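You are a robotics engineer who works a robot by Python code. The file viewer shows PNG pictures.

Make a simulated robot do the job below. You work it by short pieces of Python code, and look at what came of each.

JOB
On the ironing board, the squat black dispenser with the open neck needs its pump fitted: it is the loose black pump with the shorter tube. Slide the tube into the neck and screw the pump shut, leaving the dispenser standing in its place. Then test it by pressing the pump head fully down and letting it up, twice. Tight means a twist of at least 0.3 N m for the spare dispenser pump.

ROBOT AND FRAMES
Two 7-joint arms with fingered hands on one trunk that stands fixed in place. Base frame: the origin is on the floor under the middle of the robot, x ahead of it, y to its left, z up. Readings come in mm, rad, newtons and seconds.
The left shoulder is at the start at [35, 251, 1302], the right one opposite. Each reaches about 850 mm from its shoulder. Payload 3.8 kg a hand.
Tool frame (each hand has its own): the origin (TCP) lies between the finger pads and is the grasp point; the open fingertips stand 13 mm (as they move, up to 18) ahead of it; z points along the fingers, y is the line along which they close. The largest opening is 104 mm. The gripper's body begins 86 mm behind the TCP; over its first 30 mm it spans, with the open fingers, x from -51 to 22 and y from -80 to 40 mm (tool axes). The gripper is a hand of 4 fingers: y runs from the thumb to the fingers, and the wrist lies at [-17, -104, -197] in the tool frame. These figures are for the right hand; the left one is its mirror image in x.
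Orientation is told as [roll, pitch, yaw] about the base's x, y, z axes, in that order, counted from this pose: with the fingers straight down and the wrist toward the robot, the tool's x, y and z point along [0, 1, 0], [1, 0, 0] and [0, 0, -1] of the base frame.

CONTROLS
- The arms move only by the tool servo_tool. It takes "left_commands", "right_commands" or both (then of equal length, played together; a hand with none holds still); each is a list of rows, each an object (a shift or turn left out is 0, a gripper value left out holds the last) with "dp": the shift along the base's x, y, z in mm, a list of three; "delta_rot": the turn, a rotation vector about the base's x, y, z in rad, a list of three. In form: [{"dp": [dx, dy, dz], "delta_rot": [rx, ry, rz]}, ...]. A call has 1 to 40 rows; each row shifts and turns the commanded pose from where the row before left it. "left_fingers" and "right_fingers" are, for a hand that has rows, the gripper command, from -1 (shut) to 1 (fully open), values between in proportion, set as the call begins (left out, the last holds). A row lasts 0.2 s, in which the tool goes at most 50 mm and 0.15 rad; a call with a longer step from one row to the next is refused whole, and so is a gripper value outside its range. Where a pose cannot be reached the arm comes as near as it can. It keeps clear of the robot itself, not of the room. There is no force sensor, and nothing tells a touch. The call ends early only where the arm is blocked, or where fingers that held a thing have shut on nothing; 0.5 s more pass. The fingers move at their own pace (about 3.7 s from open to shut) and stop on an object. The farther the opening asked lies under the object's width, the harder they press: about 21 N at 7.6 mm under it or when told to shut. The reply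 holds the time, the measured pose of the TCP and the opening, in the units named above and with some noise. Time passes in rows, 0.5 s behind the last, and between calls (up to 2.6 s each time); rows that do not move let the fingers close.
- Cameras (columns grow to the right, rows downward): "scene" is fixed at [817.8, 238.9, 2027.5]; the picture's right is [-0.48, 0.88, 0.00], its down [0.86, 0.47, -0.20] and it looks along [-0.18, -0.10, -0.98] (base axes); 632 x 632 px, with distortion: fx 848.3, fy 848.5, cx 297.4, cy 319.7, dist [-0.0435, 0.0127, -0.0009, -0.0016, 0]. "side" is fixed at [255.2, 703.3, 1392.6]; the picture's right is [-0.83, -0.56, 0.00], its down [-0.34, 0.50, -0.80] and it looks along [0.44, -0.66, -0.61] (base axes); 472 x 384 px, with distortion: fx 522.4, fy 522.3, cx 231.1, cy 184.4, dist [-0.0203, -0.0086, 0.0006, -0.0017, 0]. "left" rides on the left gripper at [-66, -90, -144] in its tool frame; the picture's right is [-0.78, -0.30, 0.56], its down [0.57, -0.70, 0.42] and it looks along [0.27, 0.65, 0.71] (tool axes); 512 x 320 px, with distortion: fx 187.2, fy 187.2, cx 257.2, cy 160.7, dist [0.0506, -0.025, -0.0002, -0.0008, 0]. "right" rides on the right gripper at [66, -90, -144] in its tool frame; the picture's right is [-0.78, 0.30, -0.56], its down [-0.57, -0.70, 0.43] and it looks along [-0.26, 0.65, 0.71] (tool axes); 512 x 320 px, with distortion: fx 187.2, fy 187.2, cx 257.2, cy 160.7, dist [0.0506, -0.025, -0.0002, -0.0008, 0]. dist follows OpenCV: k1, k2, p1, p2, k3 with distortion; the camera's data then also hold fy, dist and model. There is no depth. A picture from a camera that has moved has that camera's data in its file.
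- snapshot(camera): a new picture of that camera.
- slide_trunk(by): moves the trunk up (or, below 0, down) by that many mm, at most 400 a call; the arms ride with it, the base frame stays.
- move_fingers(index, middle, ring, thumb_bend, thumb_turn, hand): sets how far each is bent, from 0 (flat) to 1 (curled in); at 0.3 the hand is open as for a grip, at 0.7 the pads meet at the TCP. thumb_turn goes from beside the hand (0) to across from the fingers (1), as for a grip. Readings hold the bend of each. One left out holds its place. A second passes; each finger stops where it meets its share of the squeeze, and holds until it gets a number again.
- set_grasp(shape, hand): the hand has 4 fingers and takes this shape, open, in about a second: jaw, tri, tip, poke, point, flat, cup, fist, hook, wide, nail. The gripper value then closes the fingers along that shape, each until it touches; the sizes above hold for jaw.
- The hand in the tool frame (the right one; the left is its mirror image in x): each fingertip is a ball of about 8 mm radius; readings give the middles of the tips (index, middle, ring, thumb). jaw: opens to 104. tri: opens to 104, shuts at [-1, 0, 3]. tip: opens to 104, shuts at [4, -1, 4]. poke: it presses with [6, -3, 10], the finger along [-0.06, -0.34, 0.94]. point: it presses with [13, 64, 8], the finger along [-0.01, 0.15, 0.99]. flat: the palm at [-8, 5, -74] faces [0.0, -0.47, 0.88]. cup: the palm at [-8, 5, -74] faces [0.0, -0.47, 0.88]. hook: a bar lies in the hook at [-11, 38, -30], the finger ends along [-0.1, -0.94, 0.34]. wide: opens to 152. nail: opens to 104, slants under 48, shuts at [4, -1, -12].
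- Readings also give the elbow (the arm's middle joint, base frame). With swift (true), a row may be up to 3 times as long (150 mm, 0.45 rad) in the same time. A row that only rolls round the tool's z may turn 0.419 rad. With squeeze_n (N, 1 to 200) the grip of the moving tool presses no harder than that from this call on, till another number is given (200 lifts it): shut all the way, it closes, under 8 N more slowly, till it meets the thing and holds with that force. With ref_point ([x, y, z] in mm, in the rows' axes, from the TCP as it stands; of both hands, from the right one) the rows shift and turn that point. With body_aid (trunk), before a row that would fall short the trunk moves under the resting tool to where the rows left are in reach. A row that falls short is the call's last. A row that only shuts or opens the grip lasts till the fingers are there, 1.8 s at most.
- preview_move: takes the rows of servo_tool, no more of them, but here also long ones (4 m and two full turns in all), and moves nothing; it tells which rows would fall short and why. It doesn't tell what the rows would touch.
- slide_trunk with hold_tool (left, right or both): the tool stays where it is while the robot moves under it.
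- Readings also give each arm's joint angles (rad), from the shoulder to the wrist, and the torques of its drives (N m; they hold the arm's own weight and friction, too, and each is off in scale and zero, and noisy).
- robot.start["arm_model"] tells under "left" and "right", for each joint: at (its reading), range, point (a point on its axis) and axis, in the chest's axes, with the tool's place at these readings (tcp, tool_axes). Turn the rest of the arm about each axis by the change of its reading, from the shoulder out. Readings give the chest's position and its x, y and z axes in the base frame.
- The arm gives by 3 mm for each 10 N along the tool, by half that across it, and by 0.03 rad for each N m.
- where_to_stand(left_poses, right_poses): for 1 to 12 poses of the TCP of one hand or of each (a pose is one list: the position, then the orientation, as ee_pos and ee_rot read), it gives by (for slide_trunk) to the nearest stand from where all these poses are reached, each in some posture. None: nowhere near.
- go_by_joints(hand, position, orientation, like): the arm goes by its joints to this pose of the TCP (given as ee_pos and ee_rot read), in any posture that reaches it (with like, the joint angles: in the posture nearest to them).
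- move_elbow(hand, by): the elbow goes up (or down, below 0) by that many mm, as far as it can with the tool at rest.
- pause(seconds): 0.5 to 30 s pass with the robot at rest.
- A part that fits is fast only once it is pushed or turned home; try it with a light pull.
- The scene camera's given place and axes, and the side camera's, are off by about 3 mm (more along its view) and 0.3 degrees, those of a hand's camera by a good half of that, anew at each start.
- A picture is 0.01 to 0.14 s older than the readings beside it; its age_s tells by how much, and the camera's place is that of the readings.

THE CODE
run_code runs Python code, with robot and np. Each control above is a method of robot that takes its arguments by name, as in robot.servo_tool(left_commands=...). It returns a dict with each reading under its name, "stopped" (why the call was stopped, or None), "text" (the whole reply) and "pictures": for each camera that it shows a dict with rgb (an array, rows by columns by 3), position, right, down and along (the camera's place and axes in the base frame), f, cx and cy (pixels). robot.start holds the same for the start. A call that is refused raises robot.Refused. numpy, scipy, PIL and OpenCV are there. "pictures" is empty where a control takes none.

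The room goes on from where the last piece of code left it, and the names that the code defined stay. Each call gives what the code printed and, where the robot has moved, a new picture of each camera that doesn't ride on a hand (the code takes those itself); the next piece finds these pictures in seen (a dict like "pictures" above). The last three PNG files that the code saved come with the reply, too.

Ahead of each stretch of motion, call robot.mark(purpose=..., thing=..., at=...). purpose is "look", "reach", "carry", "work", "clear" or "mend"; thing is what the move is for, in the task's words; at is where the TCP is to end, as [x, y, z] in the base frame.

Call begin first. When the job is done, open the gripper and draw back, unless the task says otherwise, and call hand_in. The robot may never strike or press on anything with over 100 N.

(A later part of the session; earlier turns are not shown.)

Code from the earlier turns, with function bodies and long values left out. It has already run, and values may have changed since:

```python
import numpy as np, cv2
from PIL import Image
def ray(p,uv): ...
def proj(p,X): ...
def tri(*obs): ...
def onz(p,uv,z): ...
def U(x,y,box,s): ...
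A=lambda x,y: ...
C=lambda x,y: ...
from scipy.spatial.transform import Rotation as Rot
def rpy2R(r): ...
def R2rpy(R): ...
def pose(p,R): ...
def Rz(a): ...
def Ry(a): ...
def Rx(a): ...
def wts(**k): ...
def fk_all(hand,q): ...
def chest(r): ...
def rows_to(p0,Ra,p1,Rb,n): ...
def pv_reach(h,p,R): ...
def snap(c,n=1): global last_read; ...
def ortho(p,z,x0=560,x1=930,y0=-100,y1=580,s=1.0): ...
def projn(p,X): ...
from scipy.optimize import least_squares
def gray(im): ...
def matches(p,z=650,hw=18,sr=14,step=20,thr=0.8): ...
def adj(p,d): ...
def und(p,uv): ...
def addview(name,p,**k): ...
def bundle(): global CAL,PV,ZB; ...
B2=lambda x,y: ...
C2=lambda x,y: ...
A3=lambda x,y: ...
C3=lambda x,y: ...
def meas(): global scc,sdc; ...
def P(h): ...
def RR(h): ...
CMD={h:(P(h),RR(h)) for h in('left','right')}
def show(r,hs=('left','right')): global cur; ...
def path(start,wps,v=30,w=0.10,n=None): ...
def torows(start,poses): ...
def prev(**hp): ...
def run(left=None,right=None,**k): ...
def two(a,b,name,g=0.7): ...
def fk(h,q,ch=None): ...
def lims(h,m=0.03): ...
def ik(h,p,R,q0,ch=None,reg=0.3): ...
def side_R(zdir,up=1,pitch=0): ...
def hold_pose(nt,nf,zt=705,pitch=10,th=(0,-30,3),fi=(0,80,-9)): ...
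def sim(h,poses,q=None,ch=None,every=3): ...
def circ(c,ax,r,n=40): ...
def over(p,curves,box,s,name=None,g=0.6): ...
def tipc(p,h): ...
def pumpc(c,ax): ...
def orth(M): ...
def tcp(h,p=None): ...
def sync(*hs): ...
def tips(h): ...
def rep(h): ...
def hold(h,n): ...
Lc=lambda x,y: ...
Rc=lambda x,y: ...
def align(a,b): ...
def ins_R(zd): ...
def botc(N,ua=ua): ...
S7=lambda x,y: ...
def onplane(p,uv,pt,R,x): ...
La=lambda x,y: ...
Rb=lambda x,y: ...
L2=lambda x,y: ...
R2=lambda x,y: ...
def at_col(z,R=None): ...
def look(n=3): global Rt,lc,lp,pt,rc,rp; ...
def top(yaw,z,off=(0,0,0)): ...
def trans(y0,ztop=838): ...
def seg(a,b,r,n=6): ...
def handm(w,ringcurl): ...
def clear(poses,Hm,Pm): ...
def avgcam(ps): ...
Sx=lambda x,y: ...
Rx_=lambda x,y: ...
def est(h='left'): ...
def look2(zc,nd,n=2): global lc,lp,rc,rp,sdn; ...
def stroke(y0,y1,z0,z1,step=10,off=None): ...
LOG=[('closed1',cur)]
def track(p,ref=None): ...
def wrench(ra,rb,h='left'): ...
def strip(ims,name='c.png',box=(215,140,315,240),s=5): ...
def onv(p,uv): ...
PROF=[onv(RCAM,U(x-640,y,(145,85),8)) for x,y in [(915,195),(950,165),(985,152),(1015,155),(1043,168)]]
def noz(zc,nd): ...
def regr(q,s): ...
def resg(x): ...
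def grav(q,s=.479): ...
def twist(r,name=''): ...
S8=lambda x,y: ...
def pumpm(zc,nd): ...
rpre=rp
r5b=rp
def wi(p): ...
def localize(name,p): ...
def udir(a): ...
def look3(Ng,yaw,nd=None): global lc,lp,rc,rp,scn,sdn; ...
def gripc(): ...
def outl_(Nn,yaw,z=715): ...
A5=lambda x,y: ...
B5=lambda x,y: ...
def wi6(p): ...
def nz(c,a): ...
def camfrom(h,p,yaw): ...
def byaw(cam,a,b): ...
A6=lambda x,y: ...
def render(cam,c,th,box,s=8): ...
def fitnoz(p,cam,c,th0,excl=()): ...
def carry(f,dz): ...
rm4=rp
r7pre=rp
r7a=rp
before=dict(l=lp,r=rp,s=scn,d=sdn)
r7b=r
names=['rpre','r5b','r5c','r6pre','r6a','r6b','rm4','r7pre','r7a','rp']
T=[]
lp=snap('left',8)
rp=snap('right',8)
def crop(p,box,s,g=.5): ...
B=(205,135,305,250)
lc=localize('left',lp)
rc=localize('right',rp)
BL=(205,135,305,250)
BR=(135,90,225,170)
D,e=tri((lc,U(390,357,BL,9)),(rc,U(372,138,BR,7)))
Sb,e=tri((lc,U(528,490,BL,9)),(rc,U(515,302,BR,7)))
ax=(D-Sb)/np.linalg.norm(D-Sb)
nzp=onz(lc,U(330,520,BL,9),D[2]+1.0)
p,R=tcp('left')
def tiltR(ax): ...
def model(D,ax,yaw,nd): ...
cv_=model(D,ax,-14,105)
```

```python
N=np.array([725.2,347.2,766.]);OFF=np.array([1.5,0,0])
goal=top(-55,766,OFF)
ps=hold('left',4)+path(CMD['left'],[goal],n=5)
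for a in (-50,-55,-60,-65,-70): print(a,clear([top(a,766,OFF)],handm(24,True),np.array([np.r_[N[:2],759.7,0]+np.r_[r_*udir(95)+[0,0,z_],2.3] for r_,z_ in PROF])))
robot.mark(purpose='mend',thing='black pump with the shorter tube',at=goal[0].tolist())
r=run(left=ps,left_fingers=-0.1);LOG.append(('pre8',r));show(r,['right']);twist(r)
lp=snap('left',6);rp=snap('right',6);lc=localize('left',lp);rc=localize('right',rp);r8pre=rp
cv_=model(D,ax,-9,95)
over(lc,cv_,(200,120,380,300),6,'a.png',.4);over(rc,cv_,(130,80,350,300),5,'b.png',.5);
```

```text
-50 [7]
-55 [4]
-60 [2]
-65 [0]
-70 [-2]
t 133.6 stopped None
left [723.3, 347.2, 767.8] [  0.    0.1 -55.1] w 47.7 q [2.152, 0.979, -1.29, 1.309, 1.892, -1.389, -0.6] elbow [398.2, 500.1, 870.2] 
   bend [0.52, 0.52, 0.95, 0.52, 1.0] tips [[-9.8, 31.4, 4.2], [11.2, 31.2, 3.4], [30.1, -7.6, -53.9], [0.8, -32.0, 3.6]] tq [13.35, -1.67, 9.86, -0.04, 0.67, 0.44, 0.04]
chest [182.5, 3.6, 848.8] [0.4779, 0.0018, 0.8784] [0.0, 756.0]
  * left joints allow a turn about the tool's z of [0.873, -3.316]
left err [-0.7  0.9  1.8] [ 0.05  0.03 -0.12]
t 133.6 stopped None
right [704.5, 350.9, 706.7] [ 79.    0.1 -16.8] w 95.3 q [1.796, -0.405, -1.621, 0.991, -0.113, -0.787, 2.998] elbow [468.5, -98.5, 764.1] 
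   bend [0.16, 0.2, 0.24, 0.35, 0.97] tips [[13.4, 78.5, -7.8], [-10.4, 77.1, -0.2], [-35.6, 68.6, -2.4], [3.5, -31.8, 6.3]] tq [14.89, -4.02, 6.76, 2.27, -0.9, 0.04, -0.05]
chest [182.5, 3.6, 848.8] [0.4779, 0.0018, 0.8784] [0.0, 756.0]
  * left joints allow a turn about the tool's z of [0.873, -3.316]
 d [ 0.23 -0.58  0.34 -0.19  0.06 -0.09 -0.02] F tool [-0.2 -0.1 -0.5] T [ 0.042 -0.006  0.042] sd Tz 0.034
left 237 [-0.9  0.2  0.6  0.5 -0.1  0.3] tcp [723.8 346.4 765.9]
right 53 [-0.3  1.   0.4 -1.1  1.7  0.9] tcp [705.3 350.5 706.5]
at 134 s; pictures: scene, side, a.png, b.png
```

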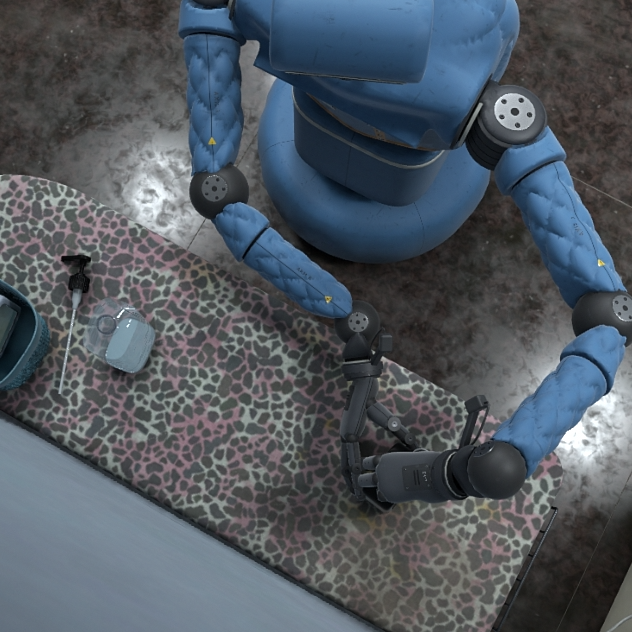

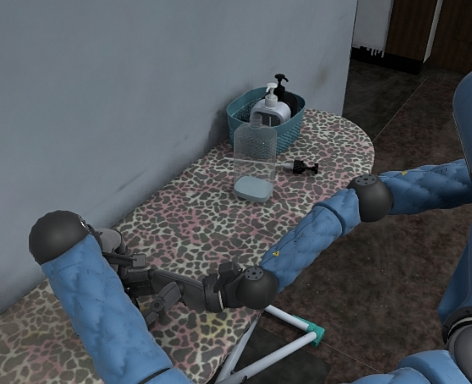

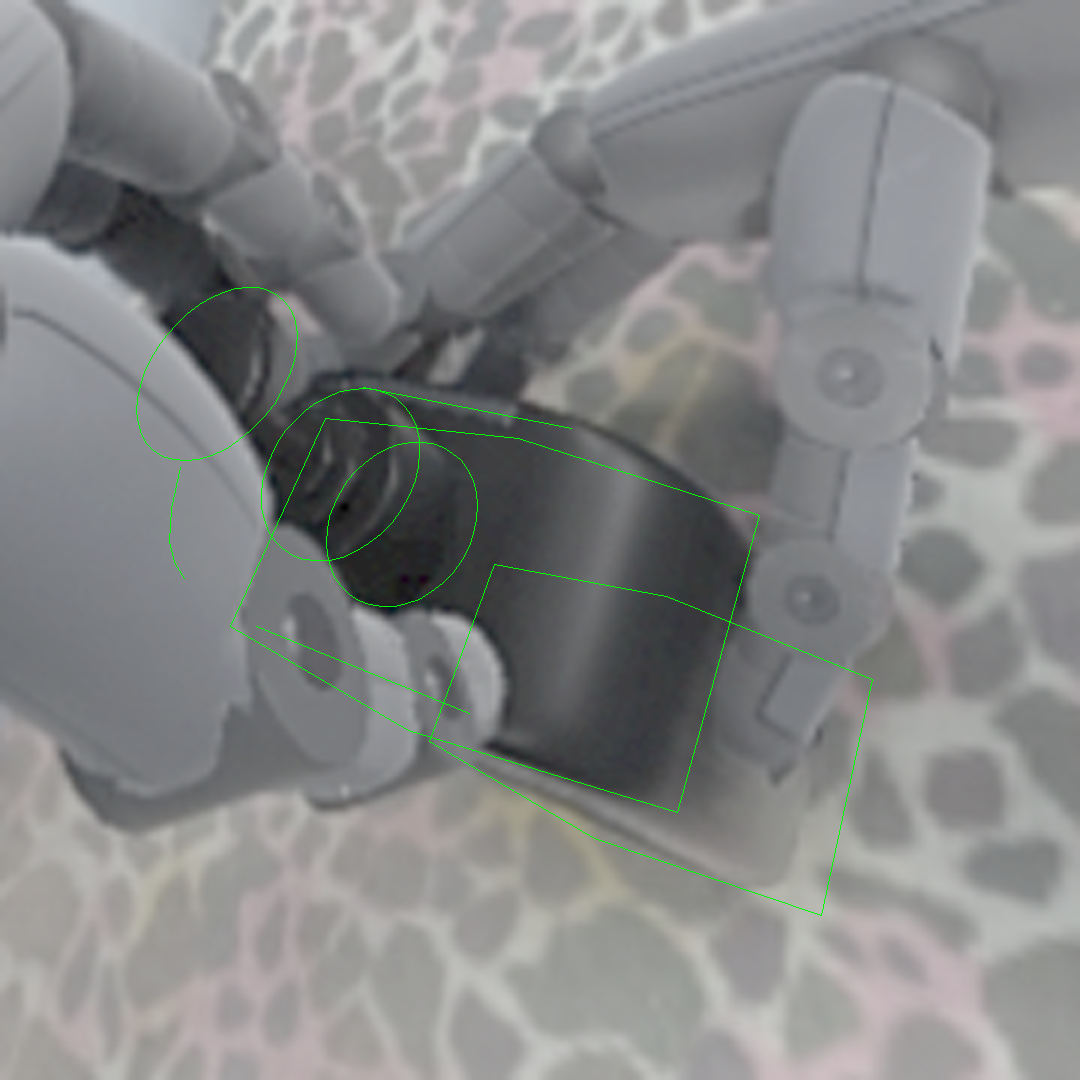

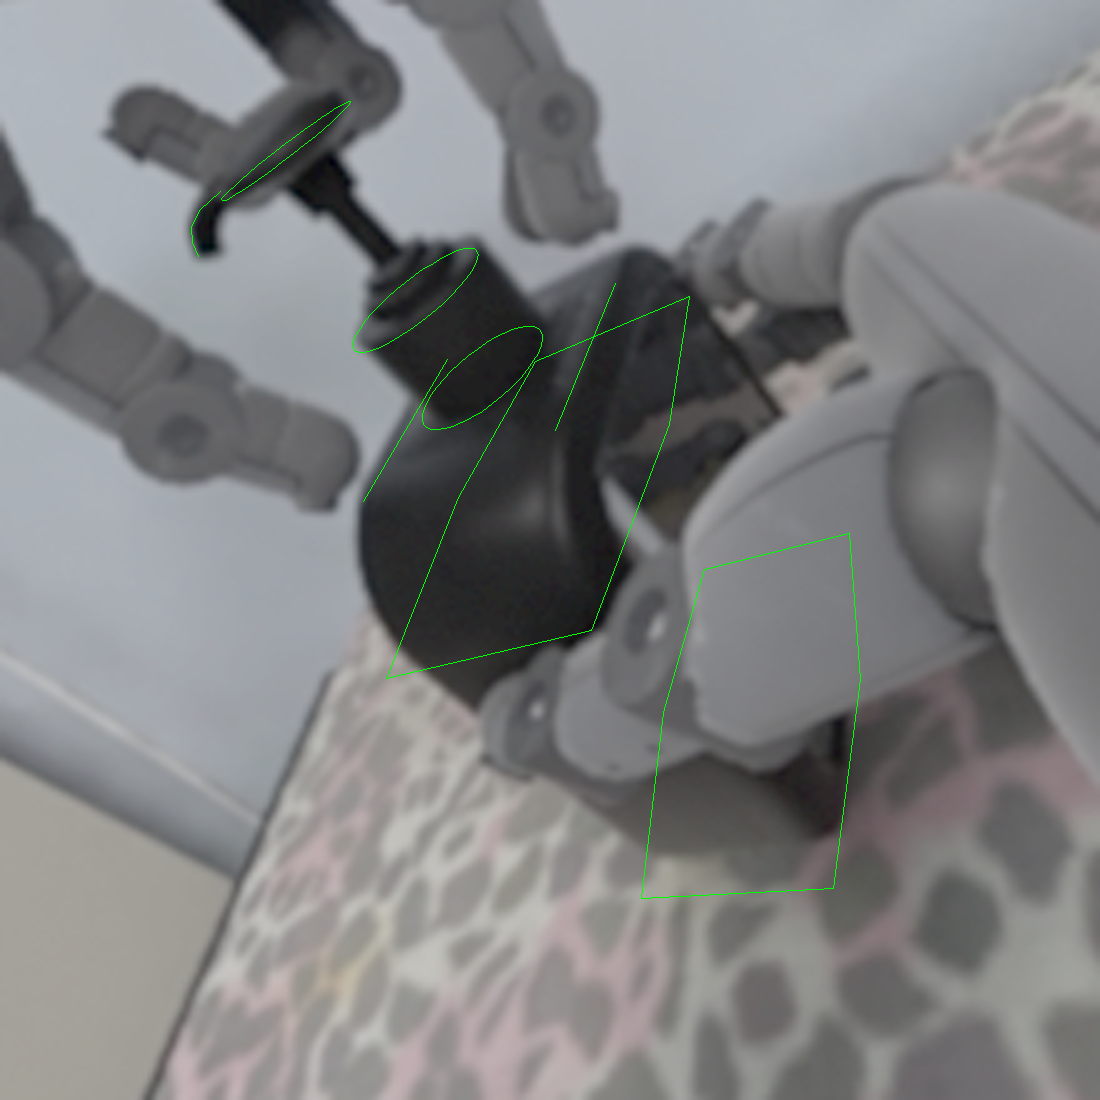

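```python
c0=D-ax*42
Cn,e=tri((lc,projn(lc,[c0])[0]+np.array([-15,-8])/6),(rc,projn(rc,[c0])[0]+np.array([4,-5])/5));print(c0.round(1),Cn,e)
Dn,e=tri((lc,projn(lc,[D])[0]+np.array([-22,-8])/6),(rc,projn(rc,[D])[0]+np.array([2,-3])/5));print(Dn,e,((Dn-Cn)/np.linalg.norm(Dn-Cn)).round(3))
axn=np.array([0.02,-0.12,1]);axn/=np.linalg.norm(axn)
cv_=model(Cn+42*axn,axn,-8,97)
scn=adj(snap('scene',4),CAL['scene']);sdn=adj(snap('side',4),CAL['side'])
over(lc,cv_,(200,120,380,300),6,'a.png',.4);over(rc,cv_,(130,80,350,300),5,'b.png',.5);
Image.fromarray(np.hstack([over(scn,cv_,(330,400,450,520),6),over(sdn,cv_,(70,255,190,375),6)])).save('c.png')
sync('right');p,R=CMD['right']
for d_ in ([0,0,-2],R[:,2]*[8,8,0],R[:,2]*[16,16,0]): print(robot.preview_move(right_commands=[{'dp':list(map(float,d_))}])['text'])
```

```text
[724.9 347.5 761.1] [727.4 347.  761.2] [0.7, 0.7]
[727.2 341.4 803.4] [1.0, 1.0] [-0.005 -0.132  0.991]
every row is in reach
right fingertips at the last pose, as now bent (base frame): [[779.0, 326.0, 720.0], [779.0, 328.0, 694.0], [768.0, 324.0, 670.0], [678.0, 367.0, 708.0]]
right hand would fall short: row 1 (row 1: joint 2, 7 at its end (1 is at the shoulder); short by 10.0 mm and 0.0 rad; no clear posture reaches the last pose from here; with body_aid the robot looks for a place from which the rows are in reach)
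right fingertips at the last pose, as now bent (base frame): [[781.0, 333.0, 722.0], [781.0, 335.0, 696.0], [771.0, 332.0, 672.0], [680.0, 375.0, 710.0]]
right hand would fall short: row 1 (row 1: joint 2, 7 at its end (1 is at the shoulder); short by 17.0 mm and 0.0 rad; no clear posture reaches the last pose from here; with body_aid the robot looks for a place from which the rows are in reach)
right fingertips at the last pose, as now bent (base frame): [[784.0, 341.0, 722.0], [783.0, 343.0, 696.0], [773.0, 339.0, 672.0], [682.0, 382.0, 710.0]]
at 134 s; pictures: scene, side, a.png, b.png, c.png
```

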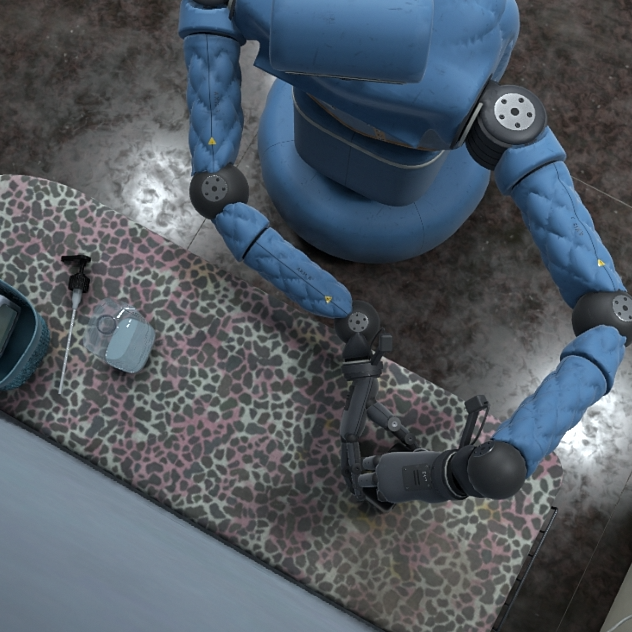

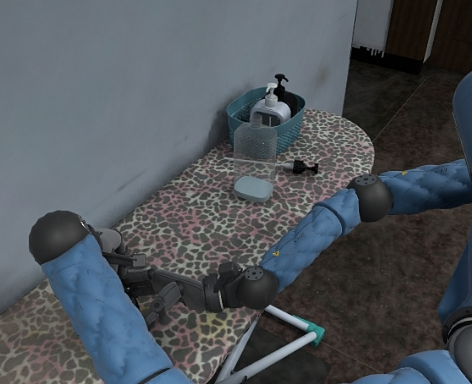

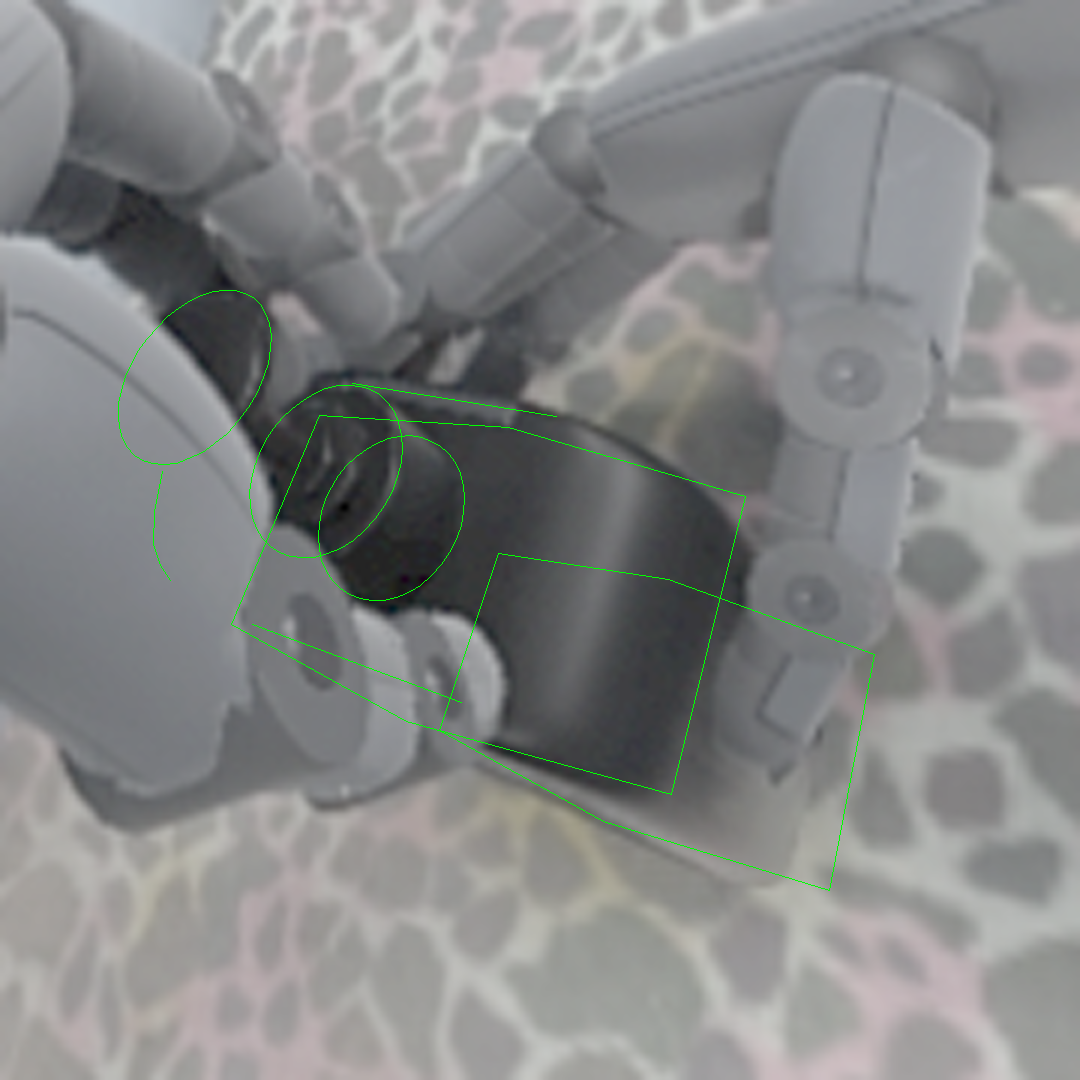

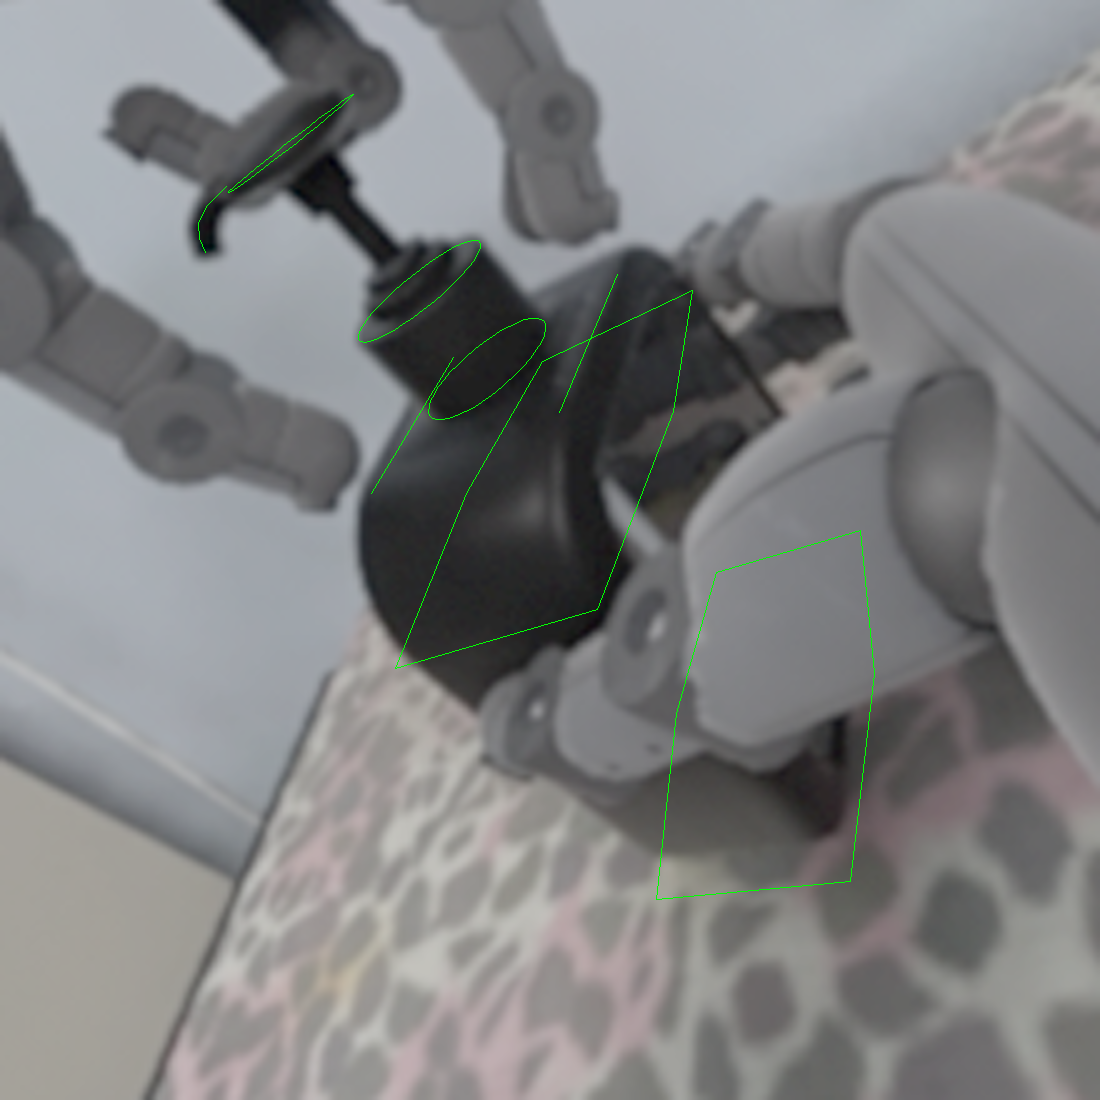

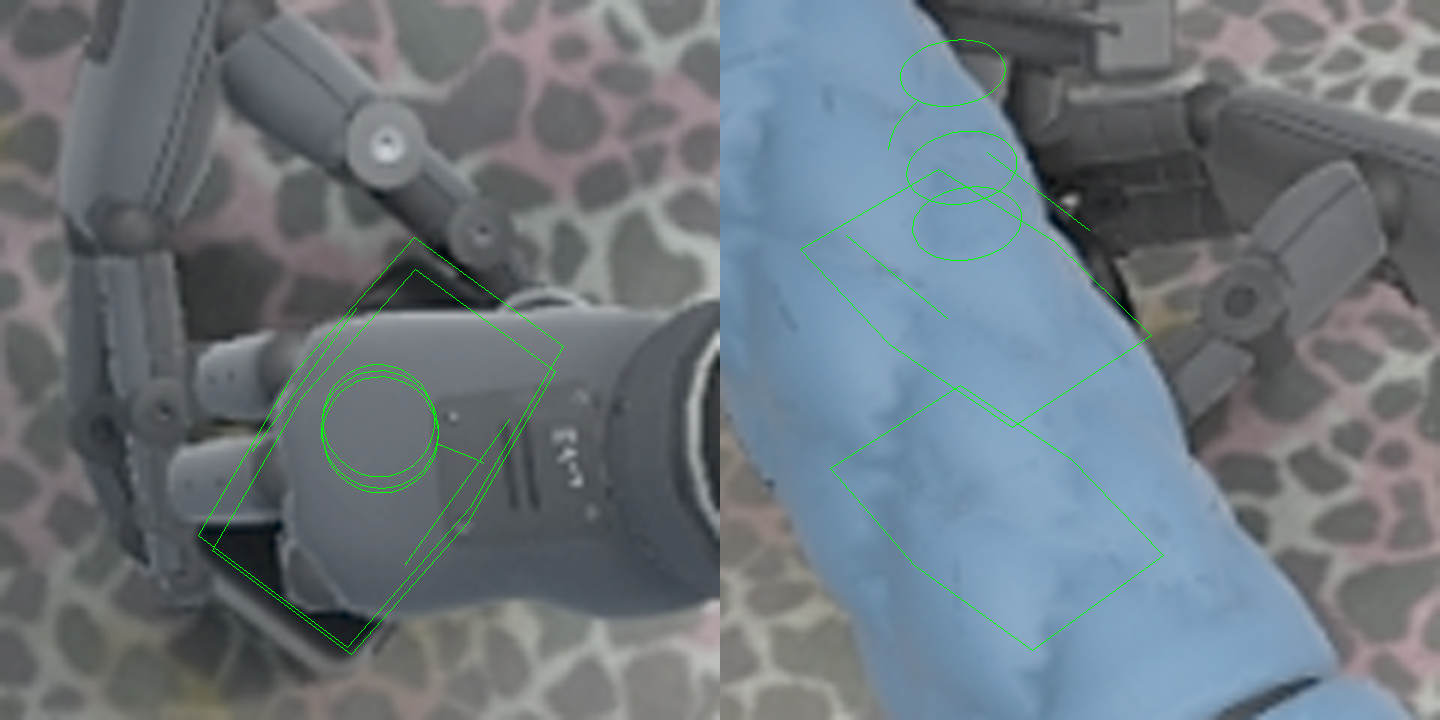

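```python
N=np.array([727.2,347.4,766.])
g1=top(-56,766.5,OFF)
N=np.array([728.8,354.3,766.]);g2=top(-57,765.5,OFF)
robot.mark(purpose='mend',thing='squat black dispenser',at=g2[0].tolist())
ps=path(CMD['left'],[g1],n=3)+[g1]*6+path(g1,[g2],n=6)
r=run(left=ps,left_fingers=-1);LOG.append(('closed8',r));show(r,['right']);twist(r);gc=gripc()
lp=snap('left',6);rp=snap('right',6);lc=localize('left',lp);rc=localize('right',rp);r8c=rp
cv_=model(np.array([728.8,354.3,802.]),np.array([0,0,1.]),-9,97)
scn=adj(snap('scene',4),CAL['scene']);sdn=adj(snap('side',4),CAL['side'])
over(lc,cv_,(200,120,380,300),6,'a.png',.4);over(rc,cv_,(130,80,350,300),5,'b.png',.5);
Image.fromarray(np.hstack([over(scn,cv_,(330,400,450,520),6),over(sdn,cv_,(70,255,190,375),6)])).save('c.png')
```

```text
t 137.1 stopped None
left [726.8, 353.8, 766.4] [ -0.2  -0.1 -57.2] w 1.8 q [2.145, 0.96, -1.279, 1.251, 1.908, -1.415, -0.668] elbow [402.2, 498.2, 865.9] 
   bend [0.71, 0.71, 1.0, 0.68, 1.0] tips [[-6.5, 2.2, 3.2], [11.1, 6.3, 0.9], [30.4, -3.5, -63.5], [1.9, -5.0, 0.4]] tq [14.12, -1.48, 9.8, 0.39, 0.68, 0.53, 0.07]
chest [182.5, 3.6, 848.8] [0.478, 0.0019, 0.8784] [0.0, 756.0]
  * left joints allow a turn about the tool's z of [0.873, -3.316]
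left err [-0.7  0.3  0.9] [-0.17  0.16 -0.18]
t 137.1 stopped None
right [704.6, 350.8, 706.7] [ 79.    0.1 -16.8] w 56.0 q [1.796, -0.405, -1.621, 0.993, -0.113, -0.787, 2.998] elbow [468.5, -98.5, 764.1] 
   bend [0.22, 0.25, 0.25, 0.8, 0.99] tips [[12.9, 71.0, -3.7], [-11.3, 69.2, 3.0], [-35.3, 66.4, -1.6], [7.2, 0.1, 0.8]] tq [14.46, -4.03, 6.58, 2.1, -0.85, 0.04, -0.06]
chest [182.5, 3.6, 848.8] [0.478, 0.0019, 0.8784] [0.0, 756.0]
  * left joints allow a turn about the tool's z of [0.873, -3.316]
 d [ 0.78 -0.45  0.43  0.13  0.01  0.03  0.01] F tool [-0.   0.2 -1.1] T [ 0.072  0.008 -0.003] sd Tz 0.033
grip centre [2.4 4. ] 9.0
left 227 [ 0.1 -0.1  1.3 -0.4  0.3 -0. ] tcp [727.7 352.6 764.4]
right 56 [-0.3  1.   0.4 -1.2  1.6  0.9] tcp [705.3 350.4 706.5]
at 137 s; pictures: scene, side, a.png, b.png, c.png
```

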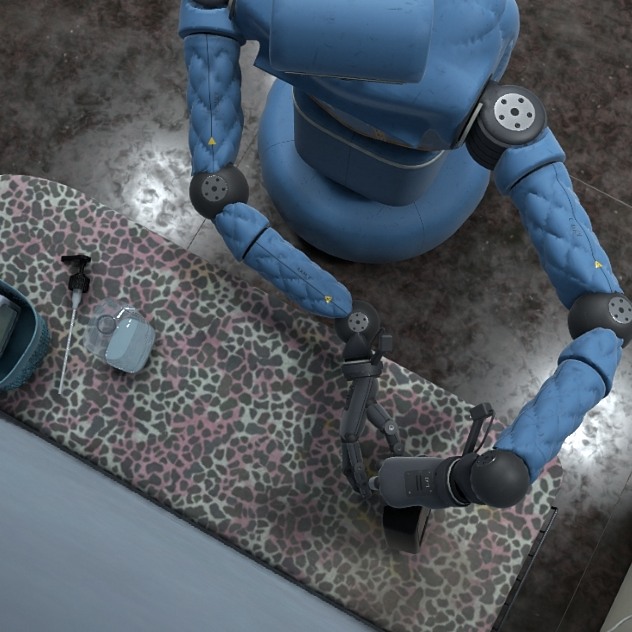

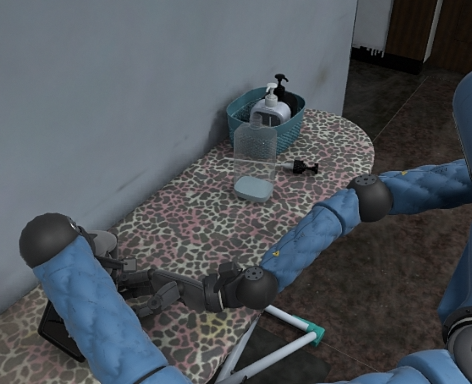

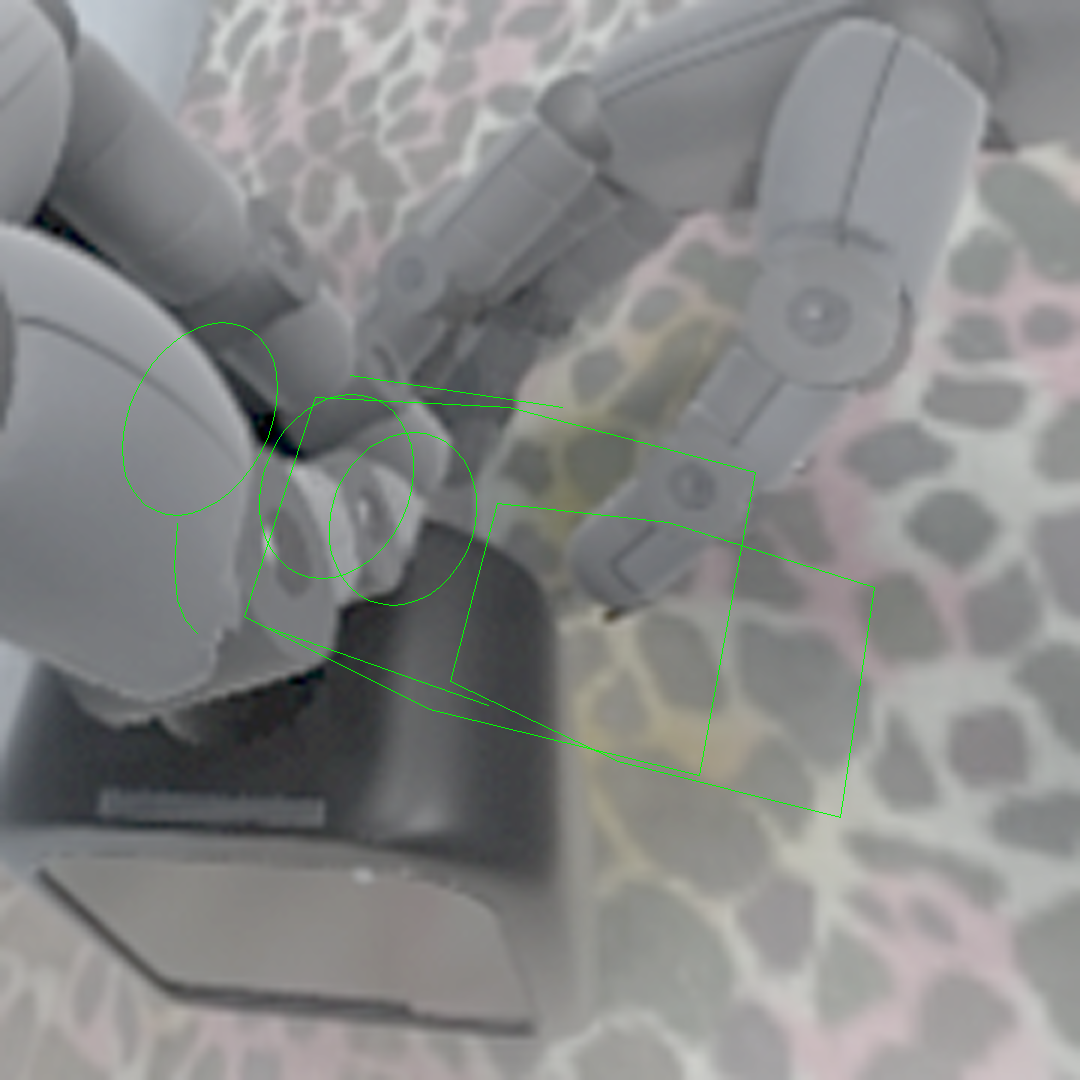

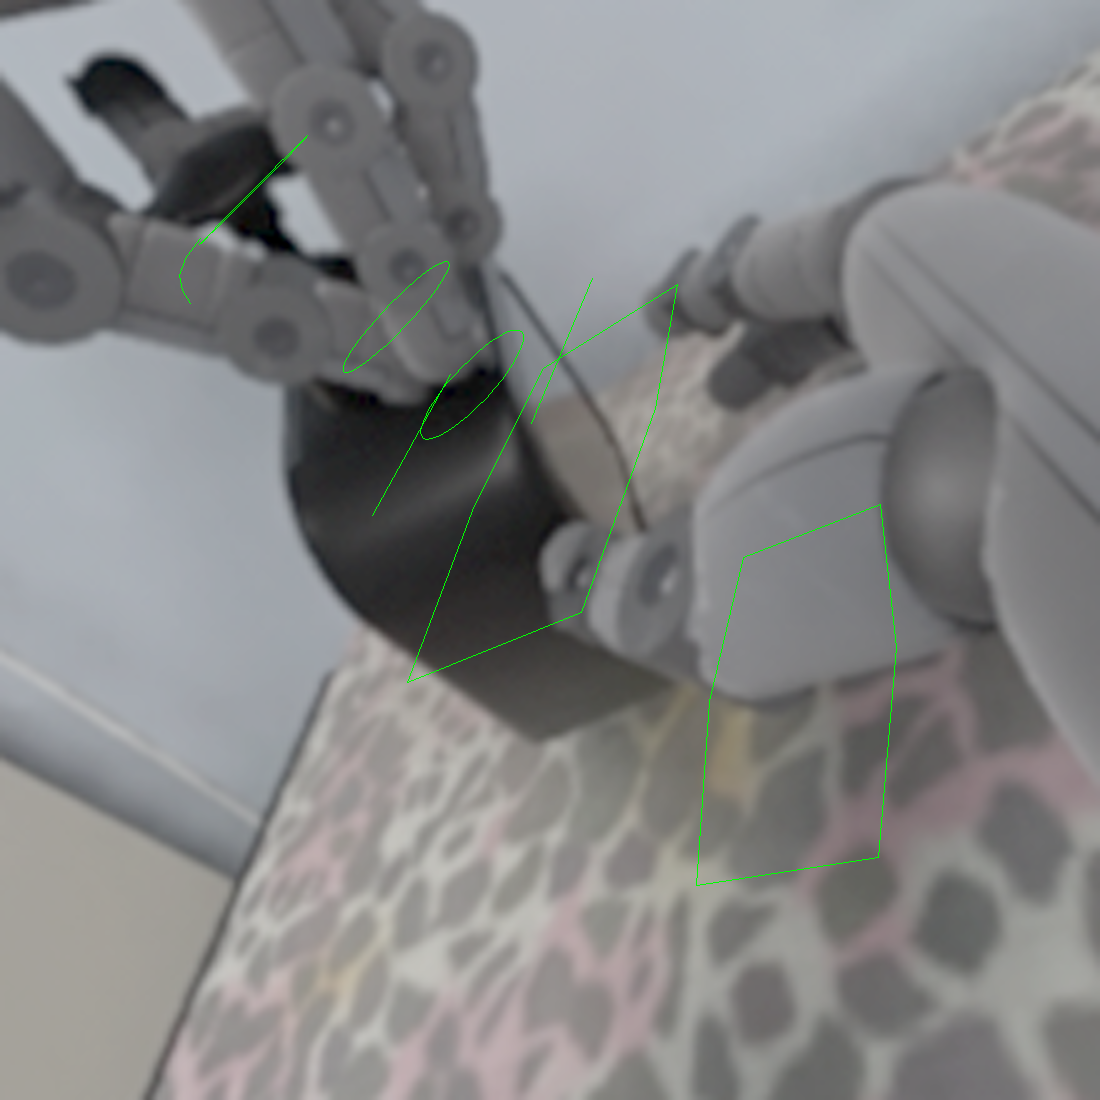

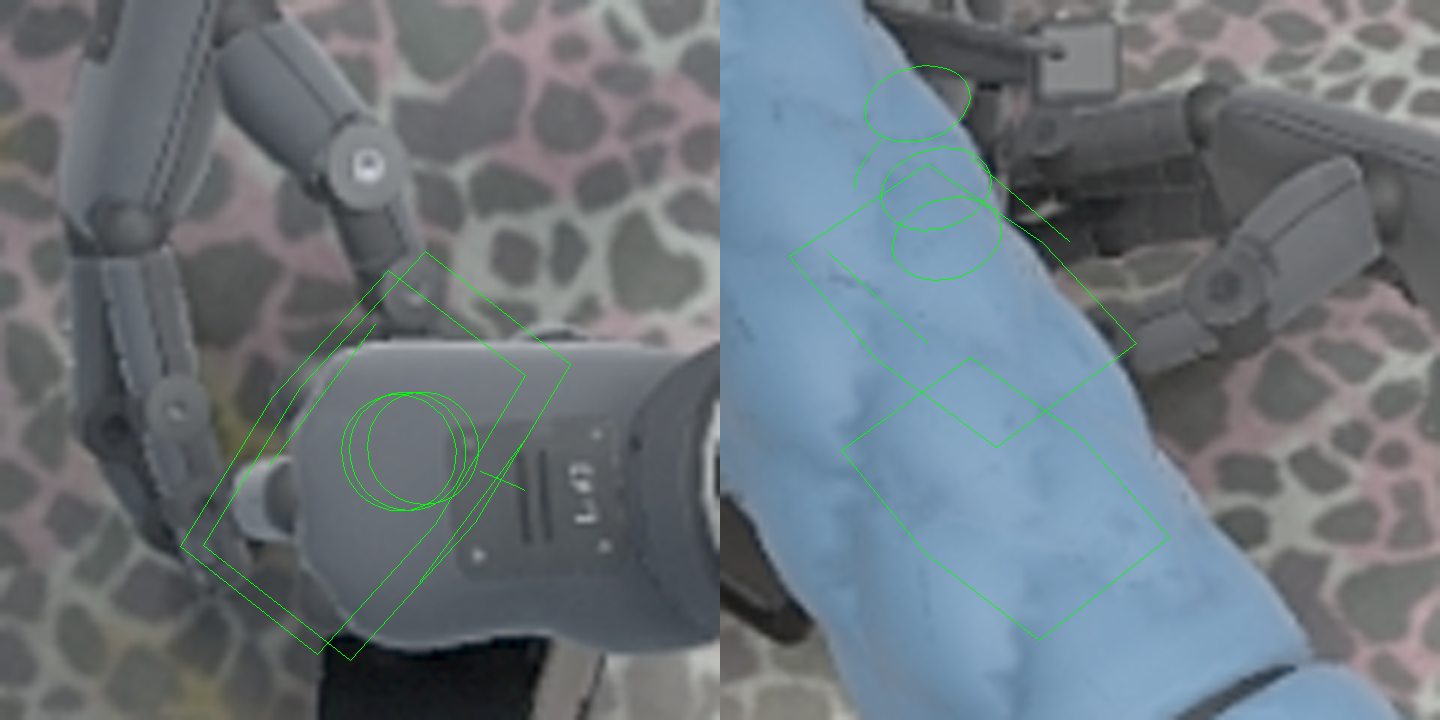

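```python
lp=snap('left',8);rp=snap('right',8);lc=localize('left',lp);rc=localize('right',rp)
scn=adj(snap('scene',6),CAL['scene']);sdn=adj(snap('side',6),CAL['side'])
BL=(170,160,330,320);BR=(130,70,290,230);BS=(340,450,460,570);BD=(20,255,140,375)
Image.fromarray(crop(lc,BL,7,.4)).save('a.png');Image.fromarray(crop(rc,BR,7,.45)).save('b.png')
Image.fromarray(np.hstack([crop(scn,BS,7),crop(sdn,BD,7)])).save('c.png')
```

```text
left 227 [ 0.2 -0.   1.4 -0.3  0.4 -0.1] tcp [727.7 352.6 764.4]
right 56 [-0.3  1.   0.4 -1.2  1.6  0.9] tcp [705.3 350.4 706.5]
at 137 s; pictures: a.png, b.png, c.png
```

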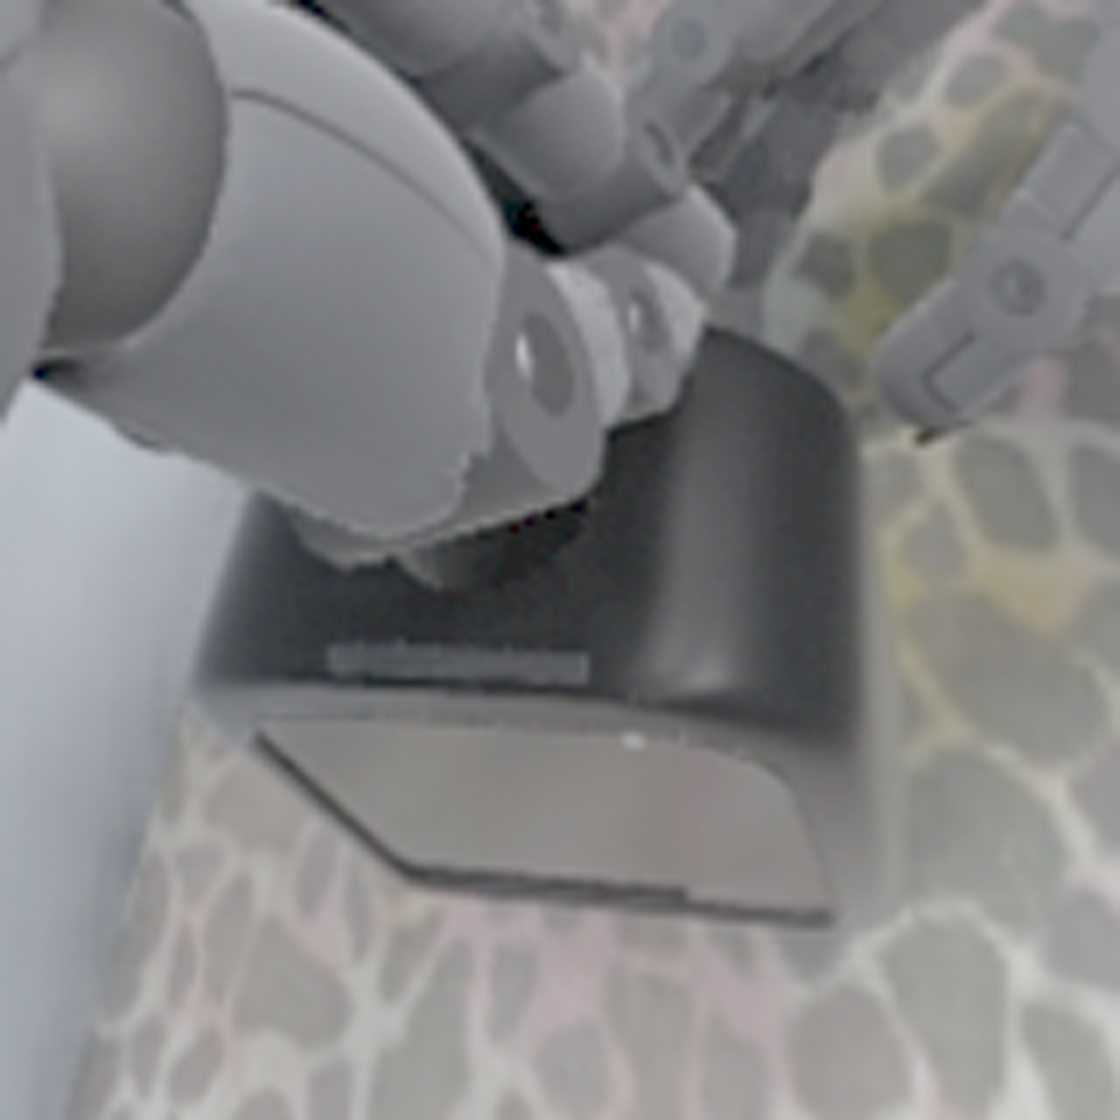

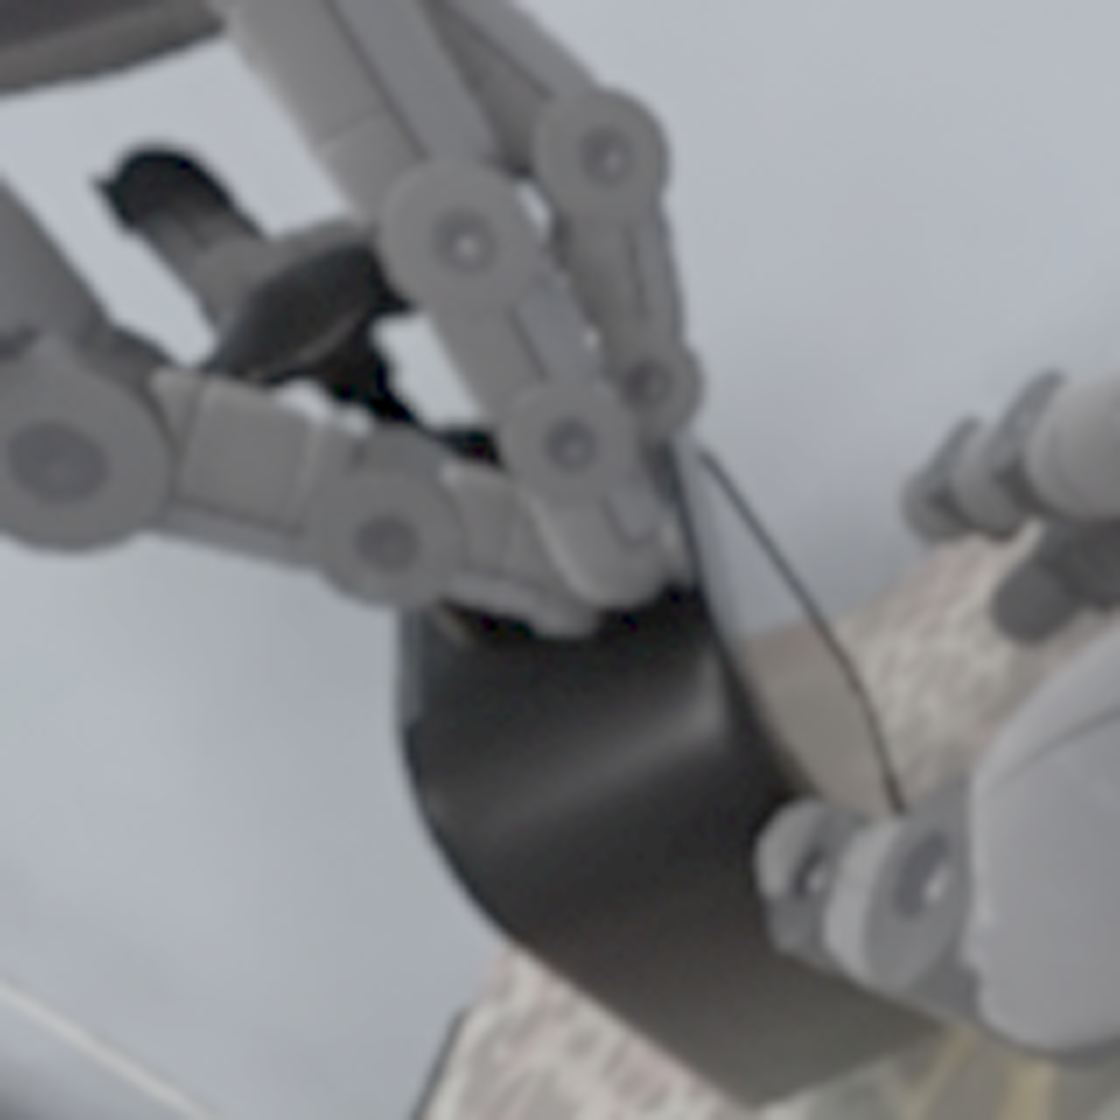

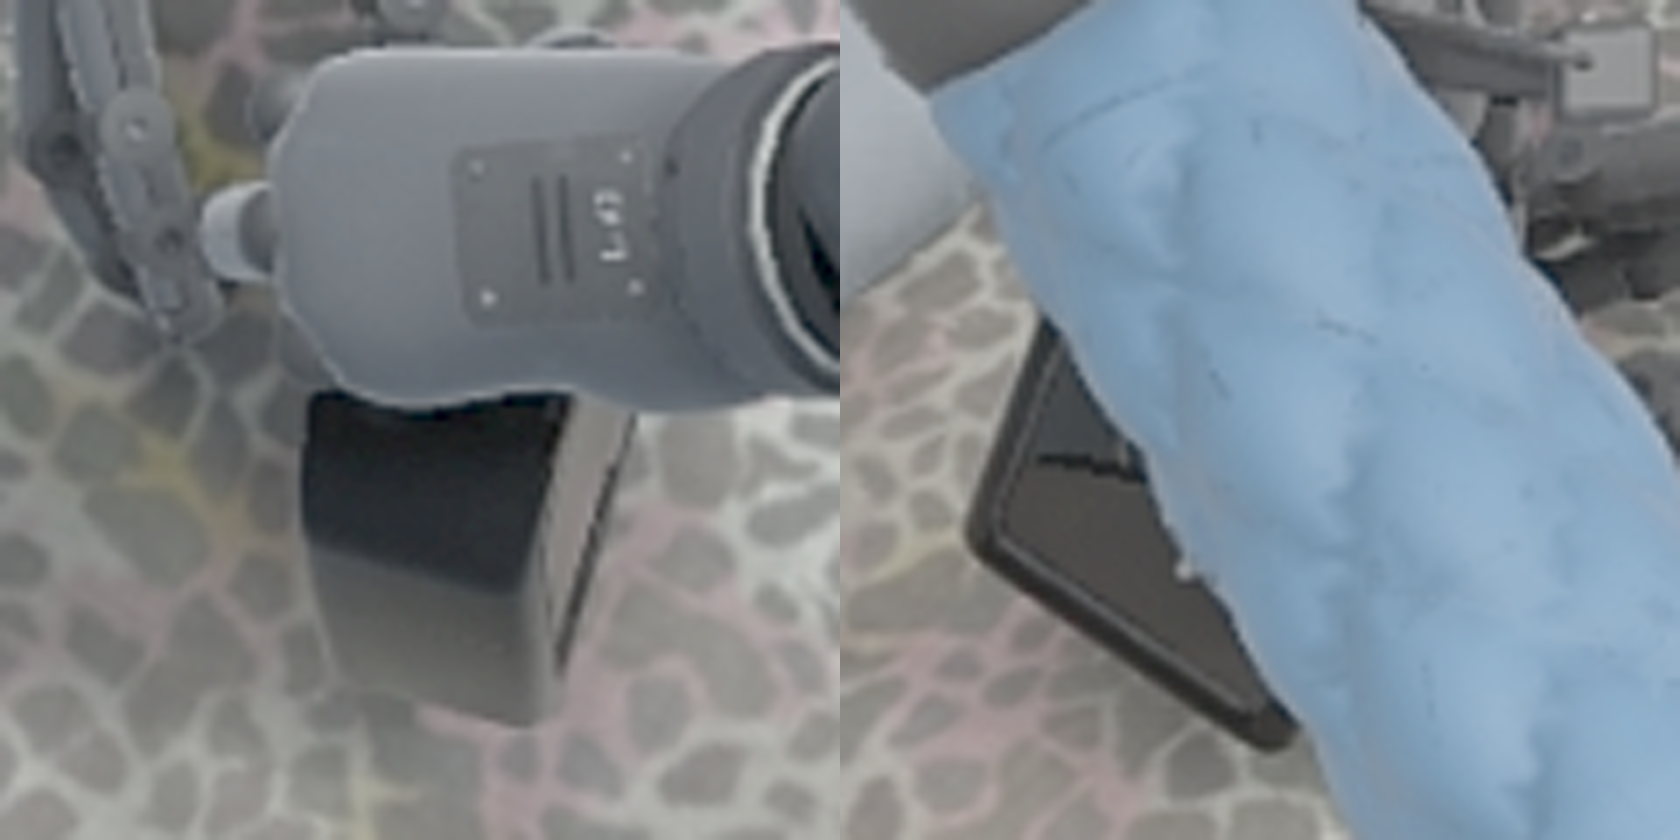

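```python
obs=[(sdn,U(968-840,537,BD,7),(46,23,0)),(sdn,U(1277-840,752,BD,7),(-46,23,0)),
(scn,U(533,728,BS,7),(46,23,0)),(scn,U(333,688,BS,7),(46,-23,0)),
(rc,U(755,1108,BR,7),(-46,23,0)),(rc,U(940,1025,BR,7),(-46,-23,0)),(rc,U(310,312,BR,7),(0,0,161.3)),(rc,U(368,398,BR,7),(0,0,150.5))]
print(tri(obs[0][:2],obs[2][:2]),tri(obs[1][:2],obs[4][:2]),onz(scn,obs[3][1],641),onz(rc,obs[5][1],641))
def bp(x): return x[:3],Rot.from_rotvec(x[3:6]).as_matrix()
def res(x):
    p,R=bp(x);return np.concatenate([projn(c,[p+R@np.array(X,float)])[0]-uv for c,uv,X in obs])
s_=least_squares(res,[780,400,650,0.2,-.1,.3],loss='soft_l1');pb,Rb=bp(s_.x);print(pb.round(1),Rb.round(3),res(s_.x).round(1))
print('tilt',np.degrees(np.arccos(Rb[2,2])),'toward',np.degrees(np.arctan2(Rb[1,2],Rb[0,2])),'yaw',np.degrees(np.arctan2(Rb[1,0],Rb[0,0])))
def wire(p,R,rel=104):
    a=np.radians(np.linspace(0,90,7));rr=22
    pr=[(46.5,0)]+[(46.5-rr+rr*np.cos(t),107.2-rr+rr*np.sin(t)) for t in a];pr=pr+[(-u,z) for u,z in pr[::-1]]+[pr[0]]
    o=[[(u,s*23.2,z) for u,z in pr] for s in(-1,1)]+[[(u,-23.2,z),(u,23.2,z)] for u,z in[(46.5,0),(-46.5,0),(46.5,85),(-46.5,85)]]
    c0=np.array([0,0,119.3]);o+=[circ(c0+[0,0,z],[0,0,1],r) for r,z in [(14.2,-9.8),(14.2,9.8),(13.2,42),(5,31.3)]]+[[c0+r*udir(rel)+[0,0,z] for r,z in PROF],[c0+[0,0,17],c0+[0,0,31]]]
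    return [np.array(c,float)@R.T+p for c in o]
def view4(cv_,BL=(170,160,330,320),BR=(130,80,310,260),BS=(340,450,460,570),BD=(20,255,140,375)):
    over(lc,cv_,BL,6,'a.png',.4);over(rc,cv_,BR,6,'b.png',.45)
    Image.fromarray(np.hstack([over(scn,cv_,BS,7),over(sdn,cv_,BD,7)])).save('c.png')
view4(wire(pb,Rb))
```

```text
(array([814.5, 441.3, 686.7]), [0.9, 0.9]) (array([731.2, 428.7, 655.5]), [0.1, 0.1]) [828.9 405.  641. ] [744.5 394.5 641. ]
[778.7 414.9 665.1] [[ 0.917 -0.252 -0.31 ]
 [ 0.131  0.923 -0.361]
 [ 0.377  0.29   0.879]] [-1.6 -0.6 -0.3  1.2  0.3  0.2 -0.1 -1.5 -0.2  0.9  3.8 -0.6  0.1  0.7
 -0.2 -2.6]
tilt 28.428715310715518 toward -130.68710924810526 yaw 8.147104235688428
at 137 s; pictures: a.png, b.png, c.png
```

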